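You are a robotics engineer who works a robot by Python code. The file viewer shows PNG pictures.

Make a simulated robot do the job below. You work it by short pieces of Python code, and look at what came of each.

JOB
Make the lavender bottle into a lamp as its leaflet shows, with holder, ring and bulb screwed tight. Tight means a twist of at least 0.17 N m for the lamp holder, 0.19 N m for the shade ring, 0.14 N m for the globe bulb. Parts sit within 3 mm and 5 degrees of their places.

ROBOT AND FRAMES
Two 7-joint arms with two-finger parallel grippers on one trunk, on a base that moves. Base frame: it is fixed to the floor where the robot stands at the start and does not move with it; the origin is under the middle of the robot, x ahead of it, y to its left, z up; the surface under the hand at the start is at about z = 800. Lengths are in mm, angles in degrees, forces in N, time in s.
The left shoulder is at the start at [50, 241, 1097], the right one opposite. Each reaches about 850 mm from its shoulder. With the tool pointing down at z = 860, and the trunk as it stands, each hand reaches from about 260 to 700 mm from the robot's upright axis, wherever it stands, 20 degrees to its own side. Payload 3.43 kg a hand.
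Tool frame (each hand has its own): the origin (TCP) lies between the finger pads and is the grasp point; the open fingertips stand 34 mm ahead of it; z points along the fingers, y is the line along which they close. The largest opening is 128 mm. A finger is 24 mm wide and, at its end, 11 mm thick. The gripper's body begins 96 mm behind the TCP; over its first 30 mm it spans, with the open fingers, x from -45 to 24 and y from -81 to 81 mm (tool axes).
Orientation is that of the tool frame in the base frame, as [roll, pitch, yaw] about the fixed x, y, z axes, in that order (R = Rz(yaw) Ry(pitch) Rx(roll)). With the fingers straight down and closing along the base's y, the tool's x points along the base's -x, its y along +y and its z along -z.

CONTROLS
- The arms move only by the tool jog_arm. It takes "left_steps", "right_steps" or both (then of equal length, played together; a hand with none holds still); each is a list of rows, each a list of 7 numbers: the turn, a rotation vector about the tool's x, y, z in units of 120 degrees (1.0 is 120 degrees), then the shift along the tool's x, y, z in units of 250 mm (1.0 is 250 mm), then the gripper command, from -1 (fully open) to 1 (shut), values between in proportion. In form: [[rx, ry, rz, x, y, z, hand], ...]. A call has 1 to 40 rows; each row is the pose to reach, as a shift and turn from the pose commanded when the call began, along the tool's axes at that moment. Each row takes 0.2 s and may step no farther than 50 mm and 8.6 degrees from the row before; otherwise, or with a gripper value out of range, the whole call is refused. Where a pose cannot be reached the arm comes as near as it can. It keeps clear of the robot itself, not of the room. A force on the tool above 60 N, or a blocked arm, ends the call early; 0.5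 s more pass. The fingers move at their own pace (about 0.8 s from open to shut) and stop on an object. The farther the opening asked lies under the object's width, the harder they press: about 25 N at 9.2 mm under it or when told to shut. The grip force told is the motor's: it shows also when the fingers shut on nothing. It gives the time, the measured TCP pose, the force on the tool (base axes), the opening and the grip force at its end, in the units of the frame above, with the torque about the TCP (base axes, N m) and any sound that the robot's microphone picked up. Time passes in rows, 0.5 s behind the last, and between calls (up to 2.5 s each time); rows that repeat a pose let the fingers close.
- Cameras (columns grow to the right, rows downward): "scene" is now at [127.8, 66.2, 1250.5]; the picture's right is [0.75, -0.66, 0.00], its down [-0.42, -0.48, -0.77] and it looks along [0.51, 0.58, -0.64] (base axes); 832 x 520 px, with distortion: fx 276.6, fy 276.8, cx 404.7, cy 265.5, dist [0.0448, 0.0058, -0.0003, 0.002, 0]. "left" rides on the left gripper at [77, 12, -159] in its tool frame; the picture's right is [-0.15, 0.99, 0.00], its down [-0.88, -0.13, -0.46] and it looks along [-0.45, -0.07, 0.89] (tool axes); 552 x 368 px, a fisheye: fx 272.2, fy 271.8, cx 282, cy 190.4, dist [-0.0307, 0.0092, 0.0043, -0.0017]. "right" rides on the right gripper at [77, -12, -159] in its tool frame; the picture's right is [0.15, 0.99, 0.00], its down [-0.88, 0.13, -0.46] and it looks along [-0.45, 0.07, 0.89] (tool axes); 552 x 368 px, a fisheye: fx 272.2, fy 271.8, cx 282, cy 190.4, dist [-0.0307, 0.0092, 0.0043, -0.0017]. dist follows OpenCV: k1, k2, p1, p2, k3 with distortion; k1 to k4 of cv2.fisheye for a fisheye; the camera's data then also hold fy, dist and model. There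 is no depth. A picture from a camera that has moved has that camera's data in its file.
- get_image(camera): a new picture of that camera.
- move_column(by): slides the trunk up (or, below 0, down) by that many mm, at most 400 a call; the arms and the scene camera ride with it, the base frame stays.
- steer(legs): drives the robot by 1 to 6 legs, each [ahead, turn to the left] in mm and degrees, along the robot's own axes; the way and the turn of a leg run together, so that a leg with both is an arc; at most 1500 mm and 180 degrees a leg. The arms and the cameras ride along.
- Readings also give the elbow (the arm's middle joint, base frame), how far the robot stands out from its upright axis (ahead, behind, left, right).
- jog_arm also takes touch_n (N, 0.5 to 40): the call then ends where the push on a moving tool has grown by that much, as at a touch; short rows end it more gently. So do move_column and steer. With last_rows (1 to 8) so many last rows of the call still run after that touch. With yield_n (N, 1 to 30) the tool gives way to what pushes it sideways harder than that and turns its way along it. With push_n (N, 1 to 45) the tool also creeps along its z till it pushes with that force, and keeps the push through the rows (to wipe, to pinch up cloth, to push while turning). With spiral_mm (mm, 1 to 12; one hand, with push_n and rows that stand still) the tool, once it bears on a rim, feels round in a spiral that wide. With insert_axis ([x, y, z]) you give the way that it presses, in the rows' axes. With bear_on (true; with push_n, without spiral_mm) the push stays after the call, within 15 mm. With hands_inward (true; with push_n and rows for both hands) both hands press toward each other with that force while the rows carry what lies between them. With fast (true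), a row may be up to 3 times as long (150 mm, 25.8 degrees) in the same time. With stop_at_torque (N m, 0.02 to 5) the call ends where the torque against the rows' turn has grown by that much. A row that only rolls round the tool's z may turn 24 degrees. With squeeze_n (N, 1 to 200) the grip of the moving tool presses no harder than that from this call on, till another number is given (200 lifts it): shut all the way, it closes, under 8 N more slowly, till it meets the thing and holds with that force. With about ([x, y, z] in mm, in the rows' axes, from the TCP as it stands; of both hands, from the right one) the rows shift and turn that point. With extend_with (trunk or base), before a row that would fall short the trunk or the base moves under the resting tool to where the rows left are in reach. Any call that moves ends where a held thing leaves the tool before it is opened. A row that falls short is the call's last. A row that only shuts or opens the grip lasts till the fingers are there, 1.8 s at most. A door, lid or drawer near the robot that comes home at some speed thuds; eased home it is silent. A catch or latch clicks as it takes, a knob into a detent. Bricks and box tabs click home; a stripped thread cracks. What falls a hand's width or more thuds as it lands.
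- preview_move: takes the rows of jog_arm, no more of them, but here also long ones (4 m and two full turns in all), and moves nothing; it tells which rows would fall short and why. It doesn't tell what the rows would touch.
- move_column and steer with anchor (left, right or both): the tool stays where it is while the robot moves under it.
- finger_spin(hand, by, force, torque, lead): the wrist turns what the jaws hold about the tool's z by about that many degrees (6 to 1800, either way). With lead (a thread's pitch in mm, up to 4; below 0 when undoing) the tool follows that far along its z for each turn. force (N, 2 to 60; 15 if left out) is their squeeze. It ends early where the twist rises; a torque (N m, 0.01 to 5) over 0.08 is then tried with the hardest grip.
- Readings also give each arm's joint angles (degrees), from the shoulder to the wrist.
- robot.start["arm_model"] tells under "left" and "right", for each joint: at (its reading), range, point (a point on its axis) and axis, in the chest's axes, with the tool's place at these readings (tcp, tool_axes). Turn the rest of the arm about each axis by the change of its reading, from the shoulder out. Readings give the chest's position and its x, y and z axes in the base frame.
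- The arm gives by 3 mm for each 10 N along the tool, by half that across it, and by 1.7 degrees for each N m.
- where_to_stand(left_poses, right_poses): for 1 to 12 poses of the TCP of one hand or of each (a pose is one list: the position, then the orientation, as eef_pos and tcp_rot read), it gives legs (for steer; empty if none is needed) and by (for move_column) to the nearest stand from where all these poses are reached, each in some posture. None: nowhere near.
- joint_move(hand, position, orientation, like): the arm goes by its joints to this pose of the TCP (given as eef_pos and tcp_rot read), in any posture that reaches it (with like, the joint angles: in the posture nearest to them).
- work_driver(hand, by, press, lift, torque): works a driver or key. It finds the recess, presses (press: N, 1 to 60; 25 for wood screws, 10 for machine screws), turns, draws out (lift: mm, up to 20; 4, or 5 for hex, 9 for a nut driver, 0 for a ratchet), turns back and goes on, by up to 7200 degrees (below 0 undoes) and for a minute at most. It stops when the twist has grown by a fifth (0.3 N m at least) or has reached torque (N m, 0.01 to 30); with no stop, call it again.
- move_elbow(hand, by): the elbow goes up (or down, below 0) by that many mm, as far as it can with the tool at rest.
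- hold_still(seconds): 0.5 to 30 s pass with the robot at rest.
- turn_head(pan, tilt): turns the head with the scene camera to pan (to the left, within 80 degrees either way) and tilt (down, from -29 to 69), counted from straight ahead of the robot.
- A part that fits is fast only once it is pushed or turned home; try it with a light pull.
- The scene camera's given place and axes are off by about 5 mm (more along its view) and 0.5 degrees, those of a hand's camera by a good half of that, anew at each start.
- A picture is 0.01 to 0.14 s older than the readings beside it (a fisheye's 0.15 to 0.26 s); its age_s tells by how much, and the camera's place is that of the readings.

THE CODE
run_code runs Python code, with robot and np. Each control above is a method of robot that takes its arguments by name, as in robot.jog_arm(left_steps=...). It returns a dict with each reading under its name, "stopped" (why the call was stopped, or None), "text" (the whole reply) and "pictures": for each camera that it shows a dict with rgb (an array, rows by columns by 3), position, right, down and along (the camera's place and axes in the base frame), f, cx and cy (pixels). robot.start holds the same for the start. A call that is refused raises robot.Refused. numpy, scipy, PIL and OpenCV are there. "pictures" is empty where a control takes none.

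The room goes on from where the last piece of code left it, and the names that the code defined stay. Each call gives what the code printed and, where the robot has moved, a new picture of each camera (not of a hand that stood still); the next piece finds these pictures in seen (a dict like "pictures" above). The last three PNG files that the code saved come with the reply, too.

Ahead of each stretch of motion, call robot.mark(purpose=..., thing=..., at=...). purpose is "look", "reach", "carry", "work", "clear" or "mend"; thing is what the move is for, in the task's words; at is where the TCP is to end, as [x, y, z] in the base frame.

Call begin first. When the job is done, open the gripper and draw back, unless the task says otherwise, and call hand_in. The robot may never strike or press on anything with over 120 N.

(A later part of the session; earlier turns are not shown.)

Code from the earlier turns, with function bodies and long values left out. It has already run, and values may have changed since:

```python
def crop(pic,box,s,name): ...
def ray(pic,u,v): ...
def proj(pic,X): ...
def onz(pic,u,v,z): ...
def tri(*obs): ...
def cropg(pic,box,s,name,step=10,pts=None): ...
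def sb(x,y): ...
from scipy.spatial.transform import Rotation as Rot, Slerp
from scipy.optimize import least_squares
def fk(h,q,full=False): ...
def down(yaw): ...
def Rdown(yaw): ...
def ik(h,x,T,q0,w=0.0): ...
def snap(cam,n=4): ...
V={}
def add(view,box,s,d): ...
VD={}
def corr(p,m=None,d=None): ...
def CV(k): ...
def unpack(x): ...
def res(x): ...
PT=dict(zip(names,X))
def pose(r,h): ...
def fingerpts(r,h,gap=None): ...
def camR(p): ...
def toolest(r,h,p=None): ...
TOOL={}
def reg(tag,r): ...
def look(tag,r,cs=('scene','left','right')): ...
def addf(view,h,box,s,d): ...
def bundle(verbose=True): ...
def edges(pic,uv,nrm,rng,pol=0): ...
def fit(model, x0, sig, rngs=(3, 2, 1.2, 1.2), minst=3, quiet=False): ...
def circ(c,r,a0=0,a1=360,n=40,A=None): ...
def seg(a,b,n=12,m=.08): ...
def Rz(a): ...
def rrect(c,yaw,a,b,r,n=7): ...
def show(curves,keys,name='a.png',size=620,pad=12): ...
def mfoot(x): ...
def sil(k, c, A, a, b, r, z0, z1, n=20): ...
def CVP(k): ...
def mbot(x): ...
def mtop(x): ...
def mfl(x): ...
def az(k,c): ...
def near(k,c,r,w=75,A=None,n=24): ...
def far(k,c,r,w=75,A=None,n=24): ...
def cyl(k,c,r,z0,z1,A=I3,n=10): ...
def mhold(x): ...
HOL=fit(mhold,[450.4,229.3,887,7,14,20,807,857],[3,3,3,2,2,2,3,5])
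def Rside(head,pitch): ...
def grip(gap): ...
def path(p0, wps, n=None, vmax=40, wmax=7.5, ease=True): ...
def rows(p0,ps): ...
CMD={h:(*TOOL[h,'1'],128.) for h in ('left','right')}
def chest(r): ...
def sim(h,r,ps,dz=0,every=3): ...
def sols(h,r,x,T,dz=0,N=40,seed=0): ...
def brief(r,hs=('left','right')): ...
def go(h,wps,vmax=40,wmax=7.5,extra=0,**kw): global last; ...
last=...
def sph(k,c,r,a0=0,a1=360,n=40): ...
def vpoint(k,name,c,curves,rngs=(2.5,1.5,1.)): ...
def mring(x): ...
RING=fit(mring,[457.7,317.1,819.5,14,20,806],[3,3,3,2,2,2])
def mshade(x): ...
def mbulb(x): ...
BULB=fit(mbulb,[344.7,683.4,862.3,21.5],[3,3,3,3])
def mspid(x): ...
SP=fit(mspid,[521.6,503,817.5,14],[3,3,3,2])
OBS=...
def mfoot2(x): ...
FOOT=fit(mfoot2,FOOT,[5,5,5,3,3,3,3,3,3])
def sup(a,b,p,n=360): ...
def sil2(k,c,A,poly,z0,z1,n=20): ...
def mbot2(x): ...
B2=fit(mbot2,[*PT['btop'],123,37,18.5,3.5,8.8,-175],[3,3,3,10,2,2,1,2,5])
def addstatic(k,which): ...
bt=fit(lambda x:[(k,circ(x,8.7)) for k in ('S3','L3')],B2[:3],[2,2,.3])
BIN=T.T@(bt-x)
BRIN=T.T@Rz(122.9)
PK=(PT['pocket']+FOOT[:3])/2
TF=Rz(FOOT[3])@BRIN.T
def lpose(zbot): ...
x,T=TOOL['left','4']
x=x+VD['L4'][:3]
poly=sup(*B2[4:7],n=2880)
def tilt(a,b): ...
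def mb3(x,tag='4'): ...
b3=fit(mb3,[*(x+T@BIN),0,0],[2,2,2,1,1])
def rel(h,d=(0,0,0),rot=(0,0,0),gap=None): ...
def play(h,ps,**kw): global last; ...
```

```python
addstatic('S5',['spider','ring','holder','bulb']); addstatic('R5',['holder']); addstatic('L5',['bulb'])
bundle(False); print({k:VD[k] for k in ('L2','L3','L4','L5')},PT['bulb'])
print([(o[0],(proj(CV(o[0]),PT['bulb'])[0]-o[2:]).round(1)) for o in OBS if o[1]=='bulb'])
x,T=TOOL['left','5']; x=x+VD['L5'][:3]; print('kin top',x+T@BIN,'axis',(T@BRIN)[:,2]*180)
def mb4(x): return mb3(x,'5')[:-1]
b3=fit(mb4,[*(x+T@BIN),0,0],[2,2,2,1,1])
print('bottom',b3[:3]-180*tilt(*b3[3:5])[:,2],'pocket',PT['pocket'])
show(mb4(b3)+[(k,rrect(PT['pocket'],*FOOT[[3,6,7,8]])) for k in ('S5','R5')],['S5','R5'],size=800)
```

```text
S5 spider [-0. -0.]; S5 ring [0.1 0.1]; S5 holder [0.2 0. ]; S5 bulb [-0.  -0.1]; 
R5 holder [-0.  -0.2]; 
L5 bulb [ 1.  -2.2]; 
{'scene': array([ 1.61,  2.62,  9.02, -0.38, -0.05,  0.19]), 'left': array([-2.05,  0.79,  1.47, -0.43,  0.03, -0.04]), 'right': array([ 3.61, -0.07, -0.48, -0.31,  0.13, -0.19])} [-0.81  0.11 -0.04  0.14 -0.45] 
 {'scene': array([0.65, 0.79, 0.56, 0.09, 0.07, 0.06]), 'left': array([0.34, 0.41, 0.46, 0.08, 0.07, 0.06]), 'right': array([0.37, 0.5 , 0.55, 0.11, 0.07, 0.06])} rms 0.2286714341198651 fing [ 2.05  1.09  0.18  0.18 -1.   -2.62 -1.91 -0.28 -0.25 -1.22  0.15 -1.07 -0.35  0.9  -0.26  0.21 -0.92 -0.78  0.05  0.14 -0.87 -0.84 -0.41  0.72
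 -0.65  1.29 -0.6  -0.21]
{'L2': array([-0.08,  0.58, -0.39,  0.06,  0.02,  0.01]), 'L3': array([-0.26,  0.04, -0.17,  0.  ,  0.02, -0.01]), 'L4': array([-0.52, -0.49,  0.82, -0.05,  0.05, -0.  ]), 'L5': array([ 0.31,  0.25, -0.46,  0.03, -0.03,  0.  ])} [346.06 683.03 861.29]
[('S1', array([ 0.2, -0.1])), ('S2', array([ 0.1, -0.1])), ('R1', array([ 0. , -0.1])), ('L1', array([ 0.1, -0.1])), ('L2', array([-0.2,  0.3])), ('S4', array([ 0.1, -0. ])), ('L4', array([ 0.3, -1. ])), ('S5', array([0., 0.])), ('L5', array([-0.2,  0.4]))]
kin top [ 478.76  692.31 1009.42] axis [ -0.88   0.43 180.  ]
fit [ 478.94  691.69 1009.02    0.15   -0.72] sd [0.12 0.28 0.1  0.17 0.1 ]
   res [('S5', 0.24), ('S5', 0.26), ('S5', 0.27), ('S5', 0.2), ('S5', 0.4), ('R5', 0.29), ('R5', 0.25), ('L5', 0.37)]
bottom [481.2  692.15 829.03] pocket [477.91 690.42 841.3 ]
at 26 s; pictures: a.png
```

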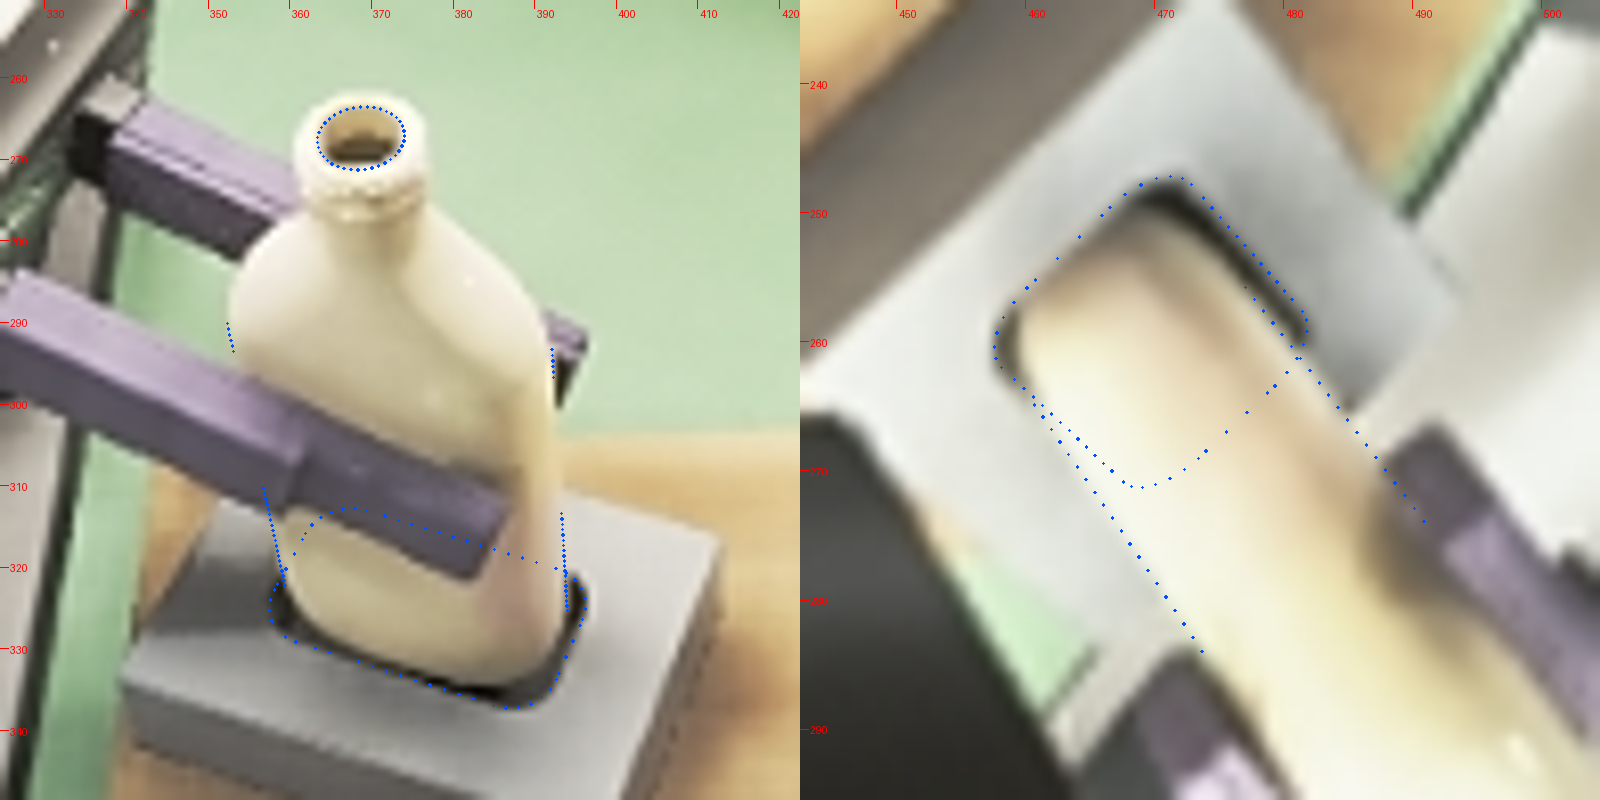

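```python
robot.mark(purpose='work',thing='lavender bottle',at=list(lpose(819)))
play('left',[rel('left',(-1.3,-1.0,dz),(.1,.35,0)) for dz in (0,-2,-4,-6,-8,-9.5,-11,-12,-13,-14)],touch_n=18)
look('6',last)
```

```text
t 28.1 stopped: None chest z 1196.1
   left [477.5, 689.6, 915.5] [179.4, -73.2, -96.4] F [-0.9, -1.1, 3.0] M [0.11, 0.01, 0.02] gap 38.2 24.5 q [50.4, 10.9, -39.9, 47.2, 108.8, -97.2, 85.2]
   left joints allow a turn about the tool's z of : [250.0, -90.0]
at 28 s; pictures: scene, left
```

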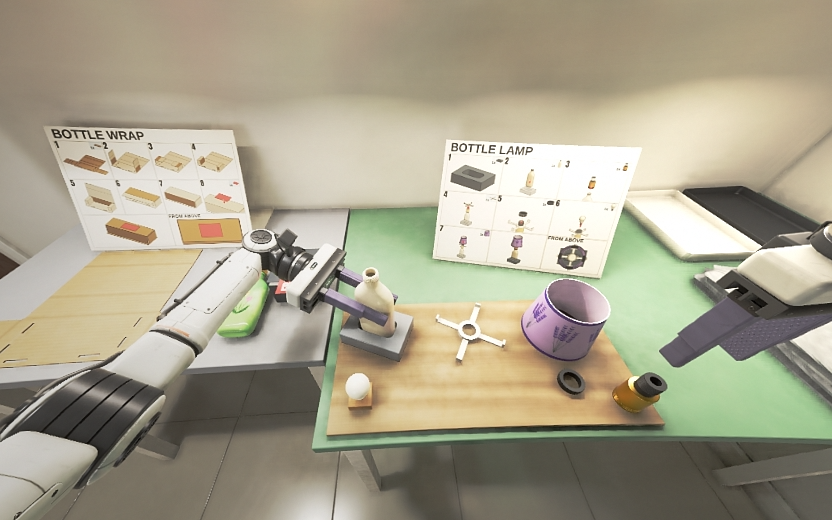

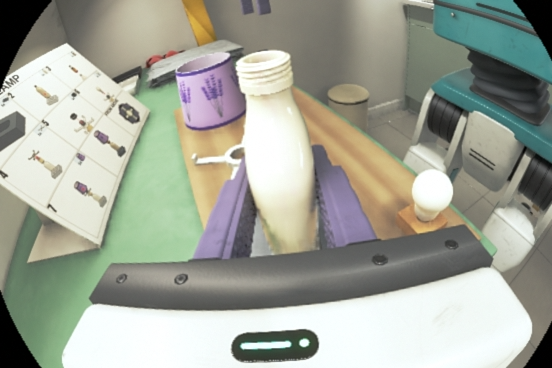

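```python
addstatic('S6',['spider','ring','holder','bulb']); addstatic('R6',['holder']); addstatic('L6',['bulb'])
def locate(k):
    # refine only this view's pose noise against the known points
    ob=[o for o in OBS if o[0]==k]
    def f(d):
        p=corr(V[k],None,d); return np.r_[np.concatenate([(proj(p,PT[o[1]])[0]-o[2:])/.35 for o in ob]),d/np.array([.5,.5,.6,.06,.06,.06])]
    VD[k]=least_squares(f,np.zeros(6),loss='soft_l1',f_scale=2).x; print(k,VD[k])
for k in ('S6','R6','L6'): locate(k)
x,T=TOOL['left','6']; x=x+VD['L6'][:3]; print('kin top',x+T@BIN,'axis',(T@BRIN)[:,2]*180)
def mb4(x):
    c=x[:3]; A=tilt(x[3],x[4])@Rz(83.2)
    return sil2('S6',c,A,poly,-155,-125)+sil2('S6',c,A,poly,-72,-62,6)+[('S6',circ(c,8.7,A=A)),('L6',circ(c,8.7,A=A))]+sil2('R6',c,A,poly,-155,-110)+sil2('R6',c,A,poly,-66,-58,5)+sil2('L6',c,A,poly,-110,-65)
b3=fit(mb4,[*(x+T@BIN),0,0],[2,2,2,1,1])
print('bottom',b3[:3]-180*tilt(*b3[3:5])[:,2],'pocket',PT['pocket'])
show(mb4(b3)+[(k,rrect(PT['pocket'],*FOOT[[3,6,7,8]])) for k in ('S6','R6')],['S6','R6','L6'],size=620)
cropg(V['L6'],(220,35,310,125),9,'b.png')
```

```text
S6 spider [-0. -0.]; S6 ring [0.1 0.1]; S6 holder [0.2 0.1]; S6 bulb [0.  0.1]; 
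R6 holder [ 0.  -0.1]; 
L6 bulb [-0.  -1.1]; 
S6 [ 0.07  0.02 -0.08  0.   -0.    0.01]
R6 [ 0.06  0.03  0.03  0.   -0.    0.  ]
L6 [ 0.07  0.36 -0.51  0.03 -0.01 -0.01]
kin top [478.69 691.05 998.58] axis [  0.39   0.57 180.  ]
fit [478.6  690.09 998.01   0.18  -0.08] sd [0.12 0.25 0.09 0.16 0.08]
   res [('S6', 0.25), ('S6', 0.25), ('S6', 0.18), ('S6', 0.25), ('S6', 0.33), ('L6', 0.31), ('R6', 0.23), ('R6', 0.37), ('R6', 0.56), ('R6', 0.69), ('L6', 0.33), ('L6', 0.6)]
bottom [478.84 690.66 818.01] pocket [477.91 690.42 841.3 ]
at 28 s; pictures: a.png, b.png
```

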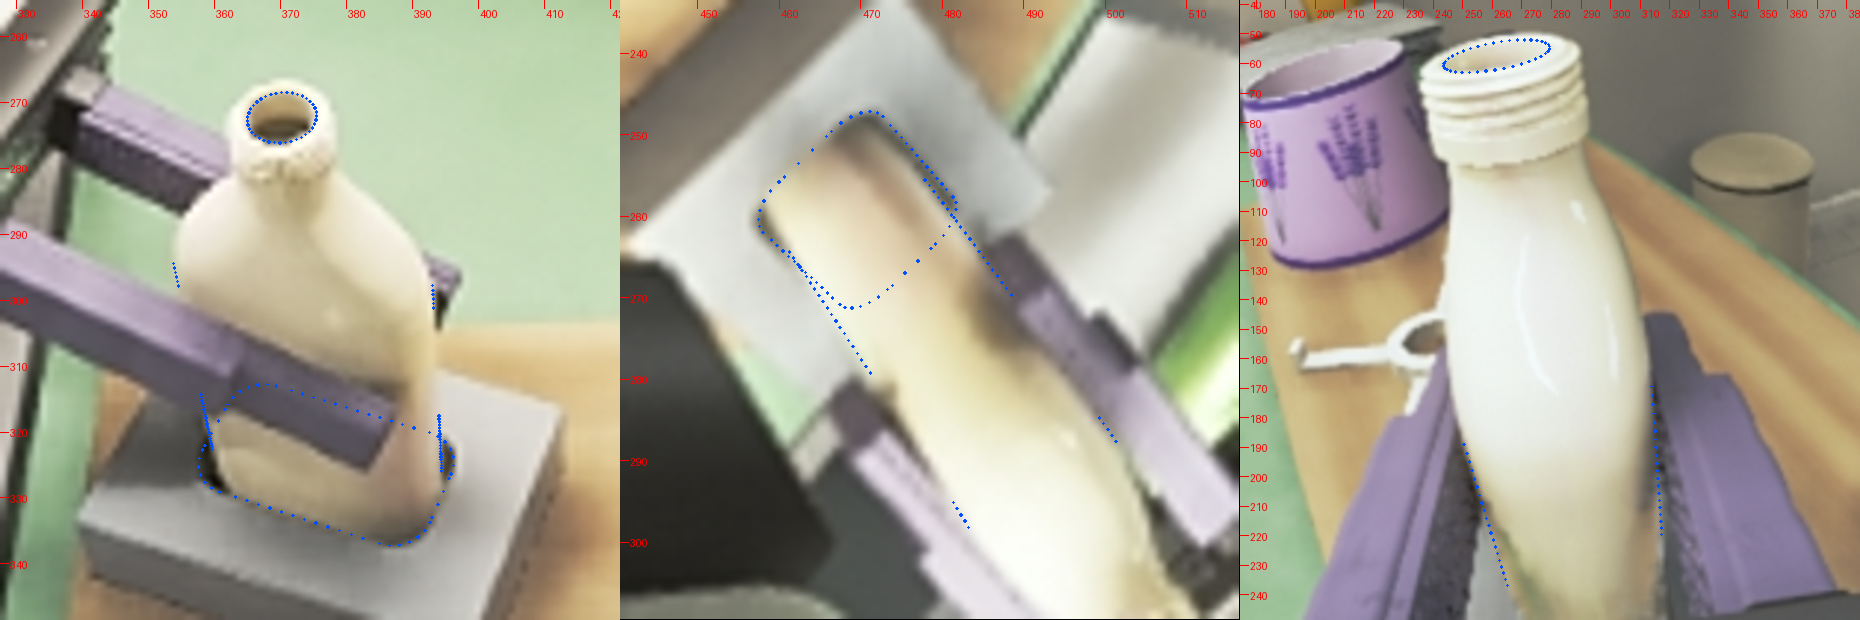

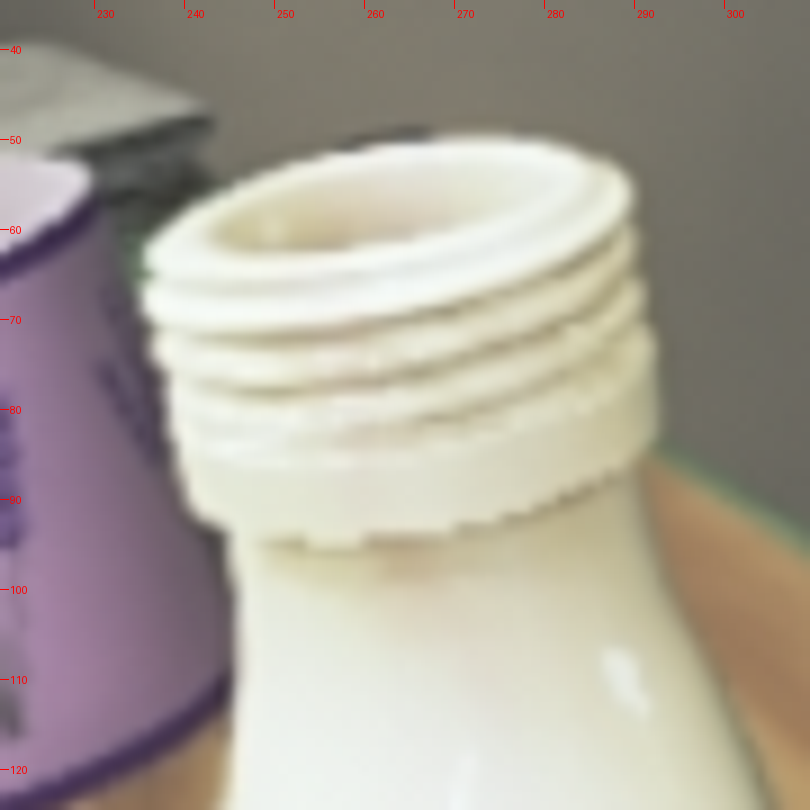

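```python
def both(pl,pr,**kw):
    global last
    n=max(len(pl),len(pr)); pl=pl+[pl[-1]]*(n-len(pl)); pr=pr+[pr[-1]]*(n-len(pr))
    last=robot.jog_arm(left_steps=rows(CMD['left'],pl),right_steps=rows(CMD['right'],pr),**kw)
    for h,ps in (('left',pl),('right',pr)): CMD[h]=ps[-1] if not last['stopped'] else (*pose(last,h),ps[-1][2])
    brief(last); return last
def est(h,tag):
    x,T=TOOL[h,tag]; k=h[0].upper()+tag; d=VD.get(k,np.zeros(6)); dR=Rot.from_rotvec(np.radians(d[3:])).as_matrix()
    c=V[k]['position']; return c+d[:3]+dR@(x-c),dR@T
print(CMD['right'][0],[est('right',t)[0] for t in '23456'],np.degrees(Rot.from_matrix(est('right','6')[1]@Rdown(21).T).as_rotvec()),PT['holder'])
GH=np.array([*PT['holder'][:2],863.])
CMD['right']=(np.mean([est('right',t)[0] for t in '456'],0),est('right','6')[1],70)
robot.mark(purpose='reach',thing='lamp holder',at=list(GH))
pr=path(CMD['right'],[(GH,Rdown(21),56)],vmax=35)
both([rel('left',(0,0,-2.2*(i+1)/3)) for i in range(3)],pr)
look('7',last)
```

```text
[ 450.77  228.81 1010.  ] [array([ 451.  ,  228.93, 1010.51]), array([ 450.96,  228.88, 1010.47]), array([ 451.29,  228.89, 1010.35]), array([ 451.09,  228.82, 1010.4 ]), array([ 450.88,  228.8 , 1010.57])] [-0.15  0.01  0.09] [452.18 228.82 887.87]
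t 29.8 stopped: None chest z 1198.1
   left [477.5, 689.3, 915.4] [179.6, -73.2, -96.8] F [-2.0, 0.1, 7.5] M [0.14, 0.05, 0.0] gap 38.2 24.4 q [50.5, 10.9, -39.9, 47.2, 108.7, -97.2, 85.1]
   right [451.1, 228.4, 864.4] [-179.7, 0.0, -159.0] F [0.6, 0.3, -0.4] M [-0.01, -0.02, -0.02] gap 55.8 0.1 q [80.0, 96.6, -101.4, 125.9, 77.8, -72.3, 31.0]
   left joints allow a turn about the tool's z of : [250.0, -90.0]
   right joints allow a turn about the tool's z of : [140.0, -200.0]
at 30 s; pictures: scene, right
```

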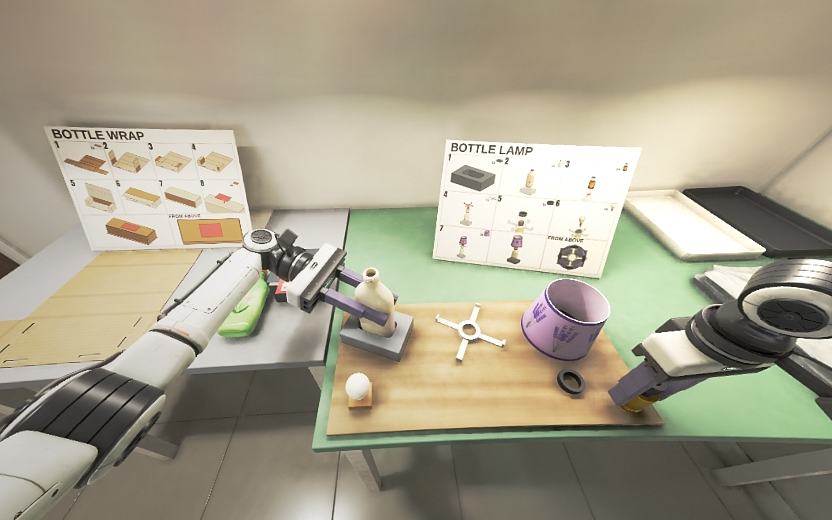

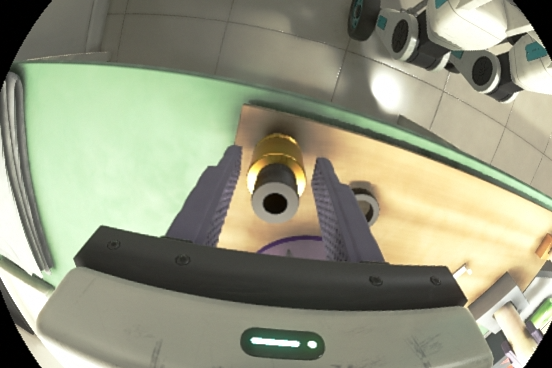

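```python
addstatic('R7',['holder']); addstatic('S7',['spider','ring','bulb']); addstatic('L7',['bulb'])
bundle(False); print(VD['R7'],PT['holder'])
def mh(x,k='R7'):
    c=x[:3]; return [(k,circ(c,x[3])),(k,circ(c,x[4])),near(k,c-[0,0,x[6]],x[4],70),near(k,c-[0,0,x[7]],x[5],70)]+cyl(k,c,x[5],-72,-35)
h7=fit(mh,[*PT['holder'],6.93,13.74,20.34,30,80.6],[2,2,.4,.3,.3,.3,.4,.4])
x,T=est('right','7'); print('in tool',T.T@(h7[:3]-x),'tilt',np.degrees(Rot.from_matrix(T@Rdown(21).T).as_rotvec()))
show(mh(h7),['R7'],size=800,pad=25)
```

```text
R7 holder [ 0.5 -2. ]; 
S7 spider [ 0.  -0.1]; S7 ring [0.1 0.1]; S7 bulb [-0.  0.]; 
L7 bulb [ 0.2 -1. ]; 
{'scene': array([ 1.6 ,  2.48,  8.8 , -0.39, -0.05,  0.22]), 'left': array([-2.1 ,  0.91,  1.25, -0.43,  0.05, -0.01]), 'right': array([ 3.51,  0.32, -0.73, -0.24,  0.15, -0.16])} [-0.59  0.23 -0.04  0.15 -0.64] 
 {'scene': array([0.64, 0.79, 0.55, 0.09, 0.07, 0.05]), 'left': array([0.33, 0.41, 0.45, 0.08, 0.07, 0.06]), 'right': array([0.36, 0.47, 0.54, 0.1 , 0.07, 0.06])} rms 0.22593136280094922 fing [ 2.19  1.05  0.31  0.21 -1.04 -2.85 -1.9  -0.44 -0.28 -1.18  0.15 -0.98 -0.48  0.78 -0.36  0.12 -0.86 -0.74  0.09  0.17 -0.89 -0.91 -0.5   0.76
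 -0.73  1.33 -0.66 -0.26]
[ 0.47  0.12  0.25  0.01 -0.02 -0.  ] [451.93 228.74 887.82]
fit [451.87 228.71 887.69   7.06  13.72  20.24  29.42  78.34] sd [0.23 0.12 0.43 0.05 0.06 0.11 0.32 0.71]
   res [('R7', 0.14), ('R7', 0.3), ('R7', 0.28), ('R7', 0.52), ('R7', 0.27), ('R7', 0.6)]
in tool [ -0.99  -0.56 -23.72] tilt [-0.26 -0.14  0.13]
at 30 s; pictures: a.png
```

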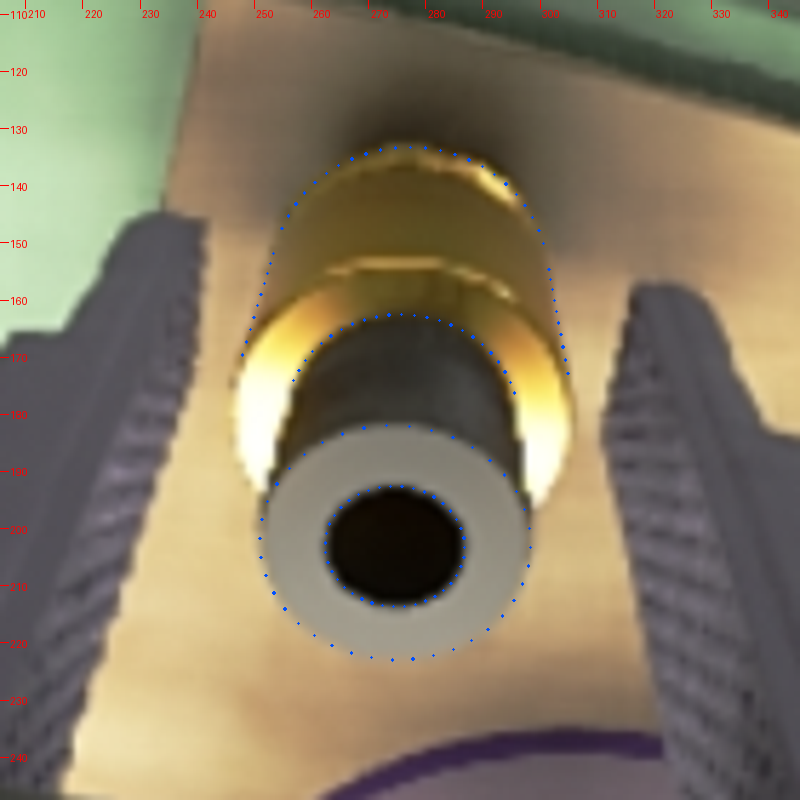

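```python
d=h7[:3]-x; d[2]=0
robot.mark(purpose='reach',thing='lamp holder',at=list(x+d))
play('right',[rel('right',d,(.15,.1,0),gap=48),rel('right',d,(.15,.1,0),gap=0)])
look('8',last,('right',))
h8=fit(lambda x:mh(x,'R8'),h7,[2,2,.3,.01,.01,.01,.01,.01])
x,T=est('right','8'); HIN=T.T@(h8[:3]-x); print('in tool',HIN,'tilt',np.degrees(Rot.from_matrix(T@Rdown(21).T).as_rotvec()))
NECK=b3[:3].copy()
CMD['right']=(x,T,0)
YL=201
wps=[(x+[0,8,95],Rdown(40),0),(np.array([455,380,1055.]),Rdown(100),0),(np.array([NECK[0]-2,NECK[1]-35,1082.]),Rdown(YL-10),0),(np.array([NECK[0],NECK[1],1061.]),Rdown(YL),0)]
ps=path(CMD['right'],wps,wmax=8); print(len(ps))
pv=robot.preview_move(right_steps=rows(CMD['right'],ps))['text']; print(pv)
if 38<last['right_finger_gap']<43 and 'short' not in pv:
    robot.mark(purpose='carry',thing='lamp holder',at=list(wps[-1][0]))
    play('right',ps); look('9',last)
```

```text
t 31.4 stopped: None chest z 1198.1
   right [452.3, 228.4, 865.9] [179.9, 0.0, -158.9] F [0.8, -0.9, 1.4] M [0.0, -0.07, -0.02] gap 39.6 25.1 q [80.0, 96.5, -101.2, 125.5, 78.3, -72.2, 30.5]
   right joints allow a turn about the tool's z of : [140.0, -200.0]
fit [452.22 229.2  888.74   7.06  13.72  20.24  29.42  78.34] sd [0.12 0.07 0.25 0.01 0.01 0.01 0.01 0.01]
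   res [('R8', 0.19), ('R8', 0.34), ('R8', 0.18), ('R8', 0.47), ('R8', 0.55), ('R8', 0.57)]
in tool [ -0.29   0.07 -23.55] tilt [ 0.08 -0.03  0.22]
24
every row is in reach
t 36.7 stopped: None chest z 1198.1
   right [482.4, 688.2, 1058.8] [180.0, -0.2, 20.8] F [-0.7, -0.6, -0.9] M [0.02, 0.0, -0.02] gap 39.6 24.7 q [97.8, 9.4, -82.9, 77.5, 95.6, -99.8, -110.9]
   right joints allow a turn about the tool's z of : [310.0, -60.0]
at 37 s; pictures: scene, right
```

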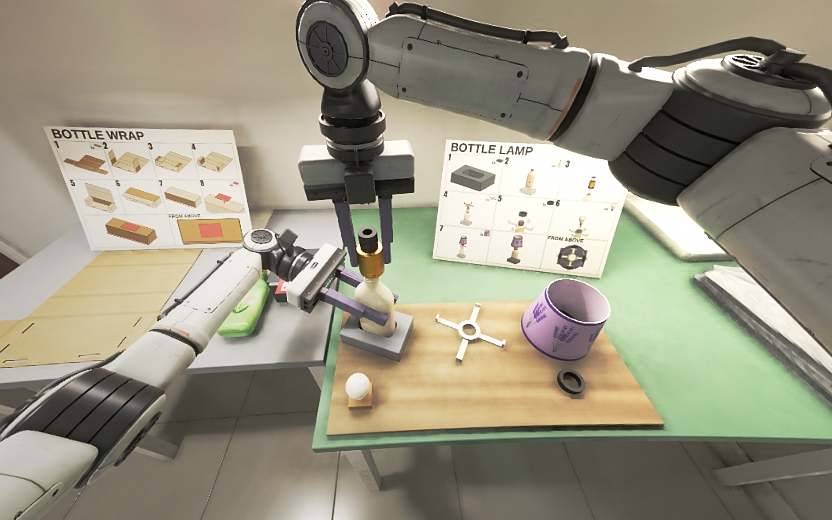

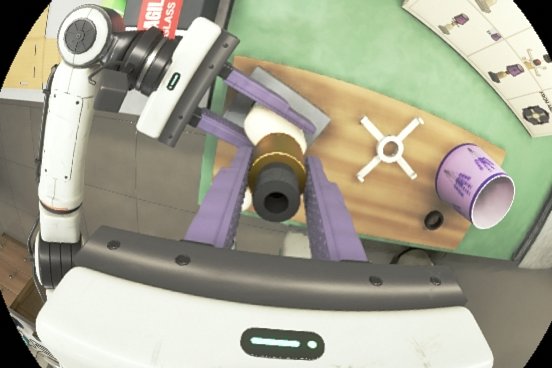

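```python
addstatic('R9',['spider','ring']); addstatic('S9',['spider','ring','bulb']); addstatic('L9',['bulb'])
x,T=est('right','9'); top=x+T@HIN
for k in ('S9','R9'): print(vpoint(k,'h9',top,[circ(top,7.0),circ(top,13.72)]))
bundle(False); x,T=est('right','9'); top=x+T@HIN; print(VD['R9'],VD['L9'],top,PT['h9'],T[:,2])
cropg(V['L9'],(200,0,330,130),7,'b.png',pts=proj(CV('L9'),np.r_[circ(top+80.6*T[:,2],20.3),circ(NECK,12.5)]))
def mh2(x):
    c=x[:3]; A=tilt(x[3],x[4]); out=[]
    for k in ('S9','R9'): out+=[(k,circ(c,7.03,A=A)),(k,circ(c,13.72,A=A)),near(k,c-A[:,2]*29.4,13.72,70,A),near(k,c-A[:,2]*79.5,20.27,70,A)]
    out+=cyl('L9',c,20.27,-77,-60,A)+[near('L9',c-A[:,2]*80.3,20,70,A)]
    return out
h9=fit(mh2,[*top,0,0],[1.5,1.5,1.5,.5,.5])
show(mh2(h9),['S9','R9','L9'])
```

```text
R9 spider [-0.3 -1.9]; R9 ring [-0.  -1.9]; 
S9 spider [ 0.  -0.1]; S9 ring [0.1 0.1]; S9 bulb [-0.   0.1]; 
L9 bulb [ 0.1 -1.1]; 
[ 0.4 -0.1]
[ 0. -0.]
{'scene': array([ 1.48,  2.87,  8.97, -0.32, -0.06,  0.24]), 'left': array([-2.13,  0.7 ,  1.23, -0.5 ,  0.05,  0.01]), 'right': array([ 3.54, -0.07, -0.86, -0.38,  0.14, -0.14])} [-0.38  0.32 -0.04  0.17 -0.75] 
 {'scene': array([0.6 , 0.78, 0.54, 0.08, 0.06, 0.05]), 'left': array([0.33, 0.4 , 0.44, 0.08, 0.07, 0.06]), 'right': array([0.33, 0.46, 0.53, 0.09, 0.06, 0.06])} rms 0.2222985484041807 fing [ 2.13  0.94  0.32  0.16 -1.01 -3.12 -1.92 -0.67 -0.33 -1.2   0.19 -0.92 -0.33  0.58 -0.21  0.03 -0.83 -0.76  0.14  0.15 -0.74 -0.99 -0.49  0.96
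 -0.72  1.59 -0.59  0.09]
[-0.34 -0.36  0.24 -0.06  0.04 -0.03] [ 0.12  0.27 -0.32  0.02 -0.02 -0.01] [ 480.97  688.03 1082.16] [ 481.13  688.08 1082.41] [ 0. -0. -1.]
fit [ 481.13  688.1  1082.35   -0.04   -0.04] sd [0.06 0.05 0.06 0.09 0.08]
   res [('S9', 0.12), ('S9', 0.44), ('S9', 0.23), ('S9', 0.32), ('R9', 0.3), ('R9', 0.49), ('R9', 0.15), ('R9', 0.26), ('L9', 0.5), ('L9', 1.0), ('L9', 0.6)]
at 37 s; pictures: b.png, a.png
```

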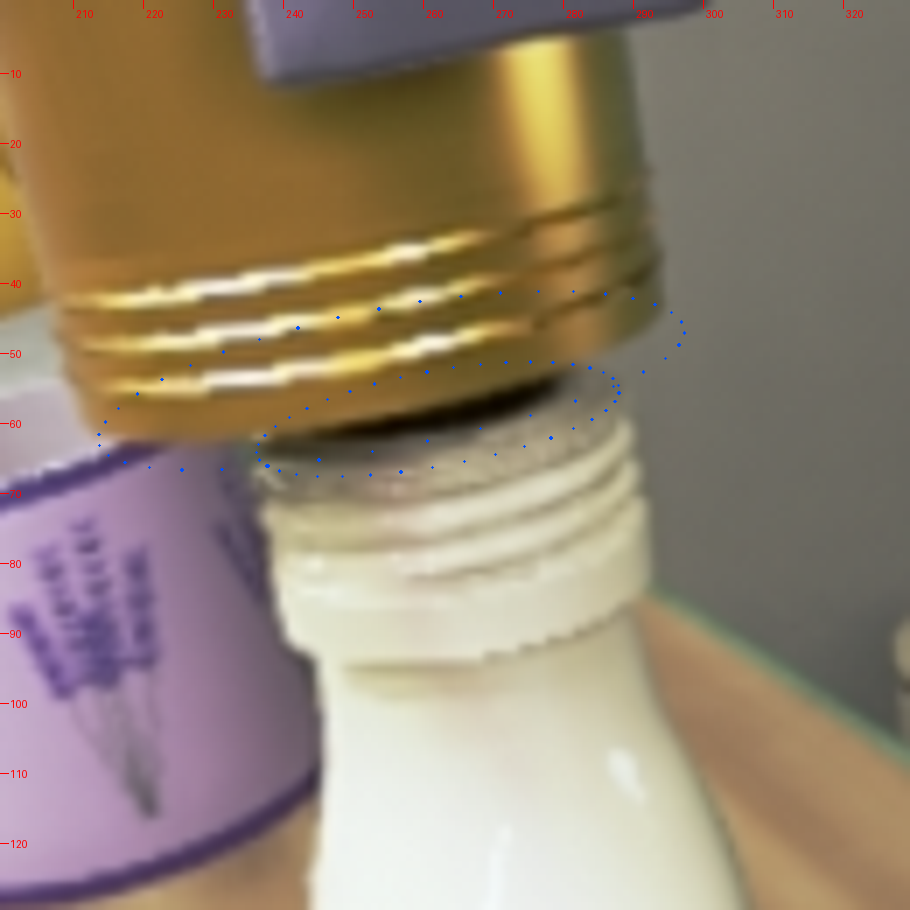

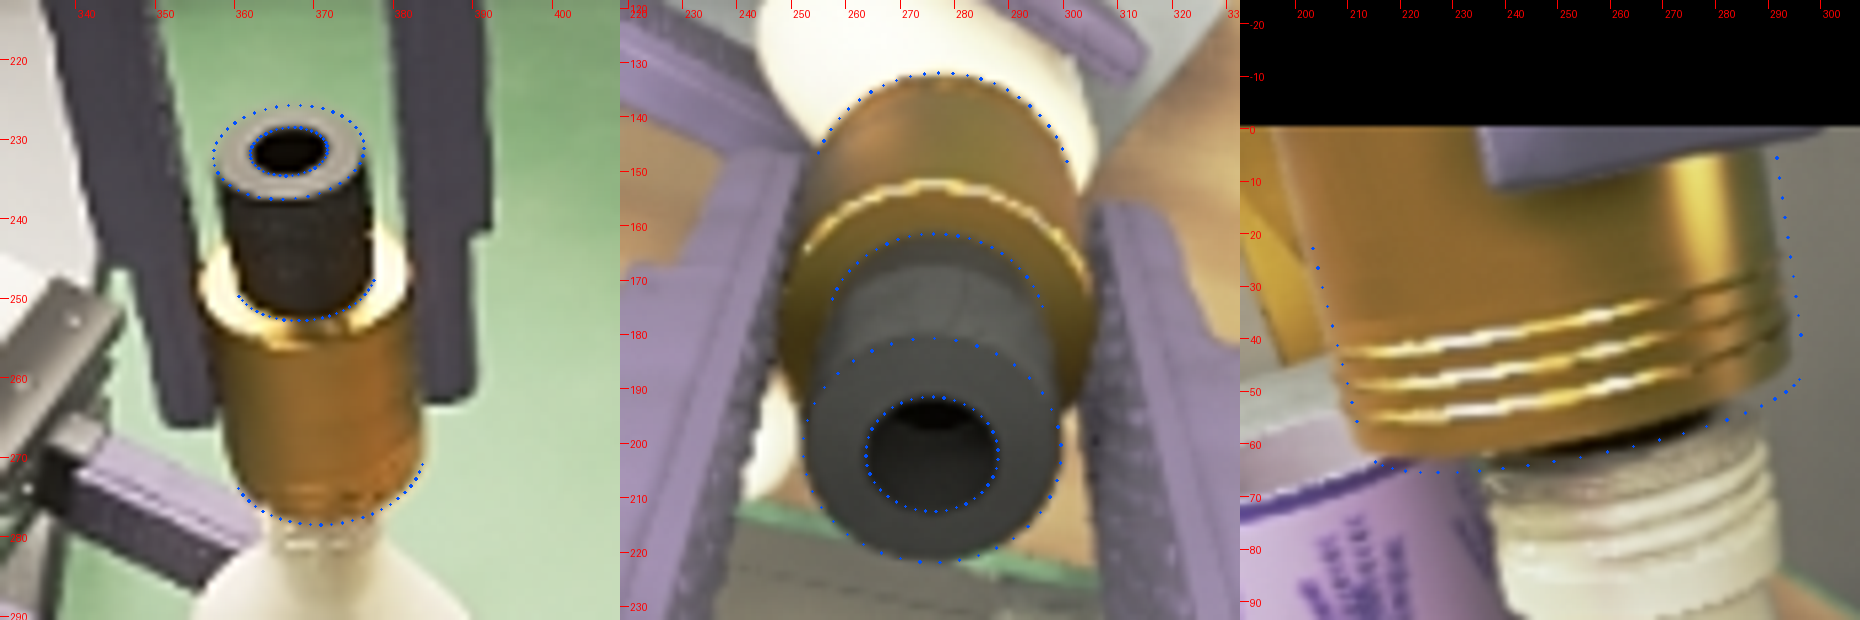

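```python
def side(k,c):
    d=np.array(c)-CVP(k); s=np.cross(d,[0,0,1]); return s/np.linalg.norm(s)
def lat(k,c,r,z0,z1,rngs=(4,3,1.5,1)):
    s=side(k,c); o=fit(lambda x:cyl(k,np.array(c)+s*x[0],x[1],z0,z1),[0,r],[4,.6],rngs=rngs,quiet=True); return s,o,np.array(c)+s*o[0]
sL,o1,c1=lat('L9',h9[:3],20.27,-77,-62); _,o2,c2=lat('L9',NECK,13.6,-16,-4)
sS,o3,c3=lat('S9',h9[:3],20.27,-78,-62,(1.5,1)); _,o4,c4=lat('S7',NECK,13.6,-16,-4,(1.5,1))
print(o1,o2,o3,o4,'dL',(c1-c2)@sL,'dS',(c3-c4)@sS,(h9[:3]-c4)@sS)
OFF=np.linalg.solve([sL[:2],sS[:2]],[(c1-c2)@sL,((c3+h9[:3])/2-c4)@sS]); print(OFF, last['left_wrist_force'],last['left_moment'])
```

```text
[-1.16 20.3 ] [-0.18 13.1 ] [ 0.02 20.26] [-0.24 13.43] dL -3.576424377181952 dS 3.0710446911315303 3.0491168587401534
[ 3.52 -1.84] [-1.9, 1.7, 7.1] [0.08, 0.04, -0.02]
at 37 s; pictures: none, as the robot has not moved
```

```python
robot.mark(purpose='carry',thing='lamp holder',at=[NECK[0],NECK[1],1049])
play('right',[rel('right',(-OFF[0],-OFF[1],dz)) for dz in (-.5,-2,-3.5,-5,-6.5,-8,-9.5,-11,-12.5,-14,-15.5,-17)],touch_n=4)
print(last['left_wrist_force'],last['left_moment'])
look('10',last)
cropg(V['L10'],(200,0,330,130),7,'b.png')
```

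```text
t 39.5 stopped: stopped in row 12 (right hand): the force on the tool changed by as much as was asked; the commanded pose now lies on the row's line, as far along as the tool got chest z 1197.6
   right [478.4, 690.2, 1046.9] [-180.0, 0.0, 20.7] F [0.8, -1.3, -0.1] M [-0.02, 0.08, 0.03] gap 39.6 24.8 q [96.6, 9.2, -83.2, 78.2, 94.9, -99.1, -110.0]
   right joints allow a turn about the tool's z of : [280.0, -60.0]
   stopped in row 12 (right hand) : the force on the tool changed by as much as was asked; the commanded pose now lies on the row's line, as far along as the tool got
[-2.9, 0.1, 0.4] [-0.03, -0.06, 0.01]
at 39 s; pictures: scene, right, b.png
```

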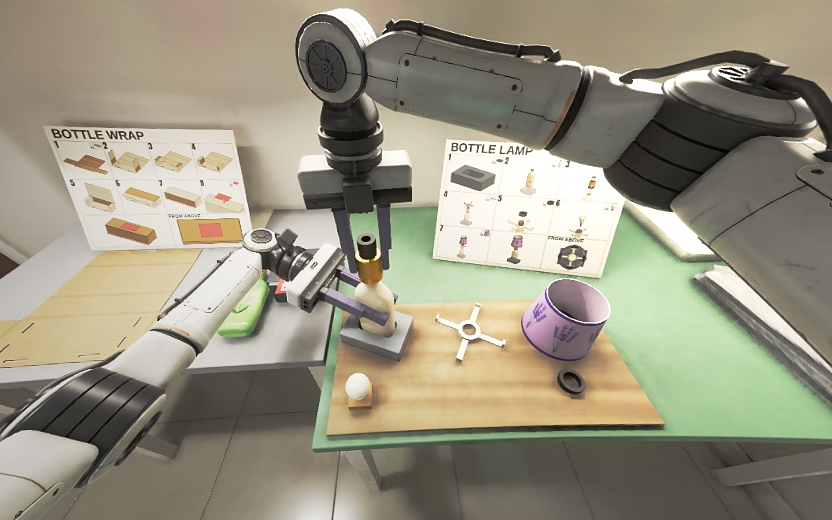

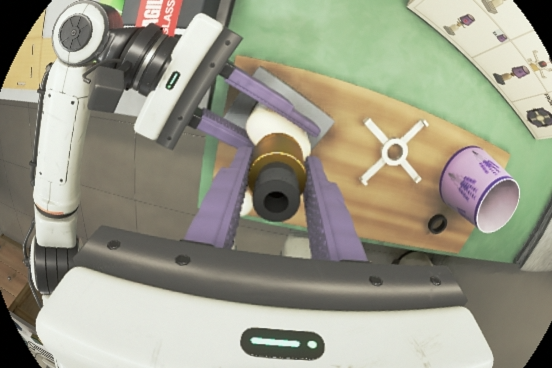

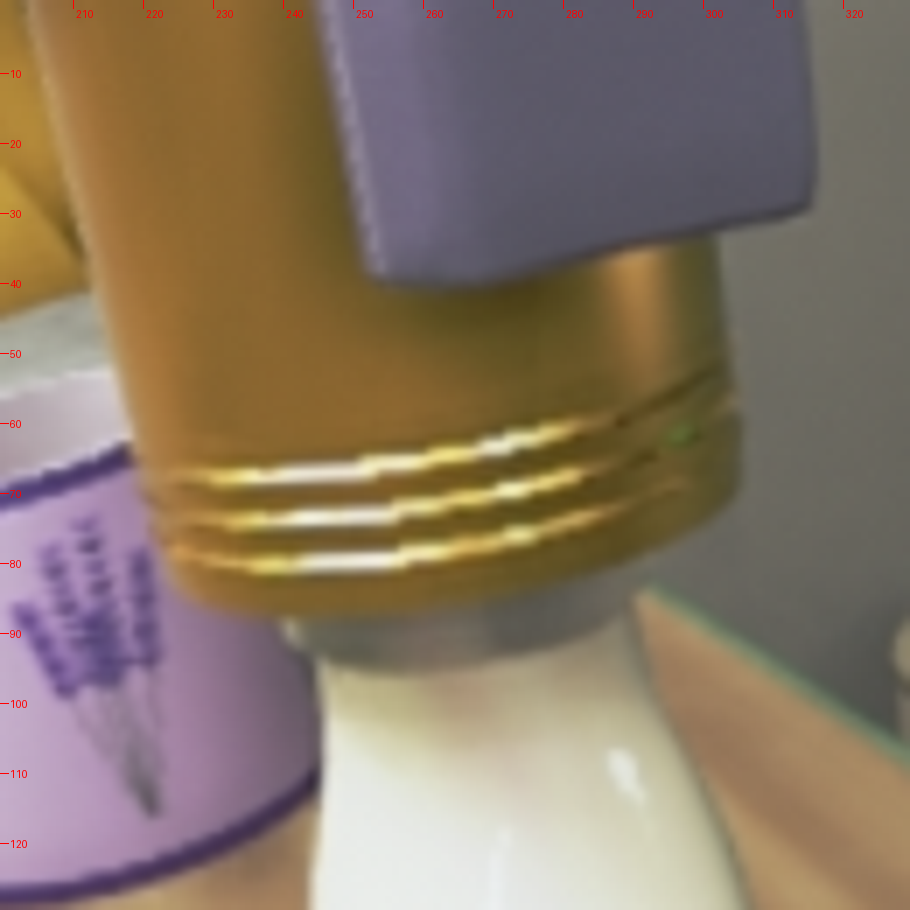

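```python
def turn(h,deg,step,lead=0,gap=0,**kw):
    global last
    n=int(np.ceil(abs(deg)/step)); R_=[[0,0,deg*(i+1)/n/120,0,0,lead*deg*(i+1)/n/360/250,grip(gap)] for i in range(n)]
    last=robot.jog_arm(**{h+'_steps':R_},**kw); CMD[h]=(*pose(last,h),gap); brief(last); return last
robot.mark(purpose='work',thing='lamp holder',at=[NECK[0],NECK[1],1044])
turn('right',270,15,push_n=5,stop_at_torque=0.1,squeeze_n=14)
look('11',last)
cropg(V['L11'],(200,0,330,130),5,'b.png')
```

```text
t 43.6 stopped: None chest z 1197.7
   left [477.4, 690.0, 914.8] [179.9, -73.5, -96.7] F [-0.6, 1.8, -1.2] M [-0.13, -0.04, -0.03] gap 38.2 25.5 q [50.6, 10.8, -39.8, 46.9, 108.7, -97.4, 84.9]
   right [478.4, 691.5, 1044.8] [-179.8, 0.2, 110.6] F [-0.2, -2.9, 2.5] M [-0.21, -0.06, 0.02] gap 39.8 15.7 q [93.9, 8.6, -79.7, 77.8, 91.7, -101.7, 160.1]
   right joints allow a turn about the tool's z of : [10.0, -330.0]
at 44 s; pictures: scene, right, b.png
```

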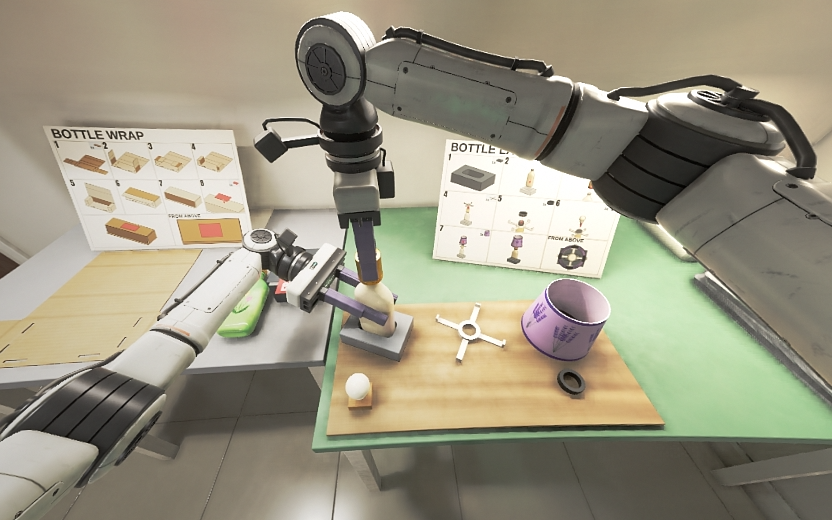

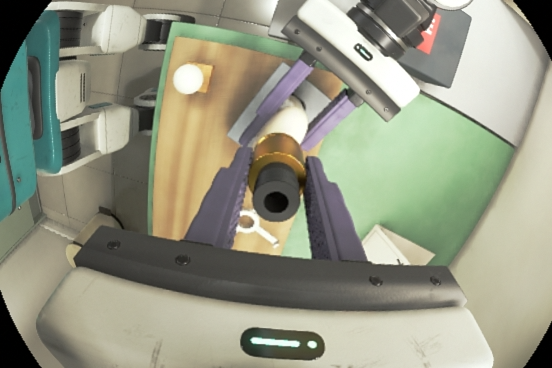

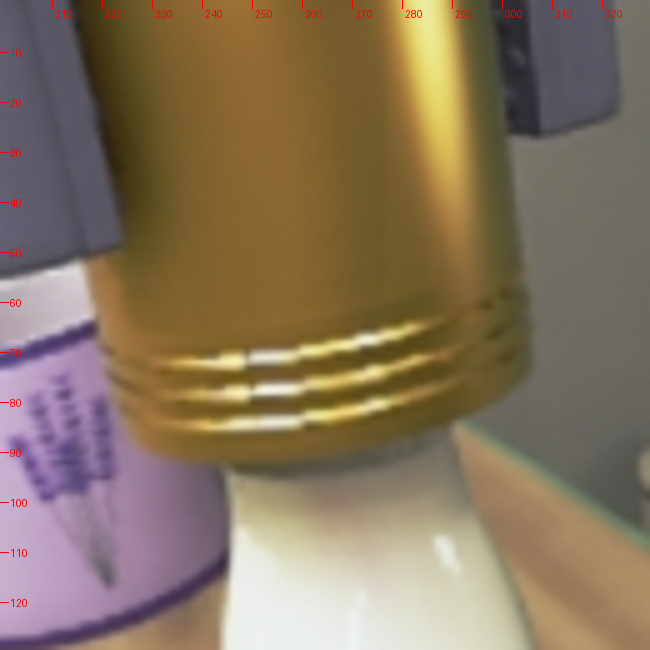

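```python
robot.mark(purpose='work',thing='lamp holder',at=[NECK[0],NECK[1],1041])
last=robot.finger_spin(hand='right',by=900,force=15,torque=0.25,lead=3); print(last['text'])
look('12',last)
cropg(V['L12'],(200,0,330,130),5,'b.png')
```

```text
clock: 64.6
left_eef_pos: [477.4, 689.5, 914.8]
left_tcp_rot: [179.5, -73.3, -96.5]
left_wrist_force: [0.1, -1.0, -0.6]
left_mean force: [-0.34, -0.45, 0.32]
left_moment: [0.02, -0.07, 0.01]
left_finger_gap: 38.2
left_gripper_force: 24.7
left_joint angles: [50.6, 10.8, -39.8, 47.1, 108.6, -97.2, 85.2]
left_elbow: [206.5, 894.3, 1018.3]
right_eef_pos: [479.2, 689.9, 1044.3]
right_tcp_rot: [179.9, 0.4, -86.6]
right_wrist_force: [-0.5, 0.0, 0.1]
right_mean force: [0.26, -0.07, -0.07]
right_moment: [0.0, 0.01, 0.04]
right_finger_gap: 60.7
right_gripper_force: 0.0
right_joint angles: [84.9, 6.6, -67.1, 78.7, 80.3, -110.3, -3.3]
right_elbow: [461.1, 406.3, 1179.1]
trunk travel left (down, up): [-368.0, 33.0]
robot x, y, heading: [34.8, 517.5, 21.0]
stands out: [630.0, 280.0, 358.0, 326.0]
chest position: [32.3, 519.7, 1197.8]
chest axes: [[0.9342, 0.3568, 0.0], [-0.3568, 0.9342, 0.0], [0.0, -0.0001, 1.0]]
head pan, tilt: [-8.1, 45.1]
fingers rolled: 250.0
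strokes: 4
stopped: the twist at the wrist rose to the torque asked for
at 65 s; pictures: scene, right, b.png
```

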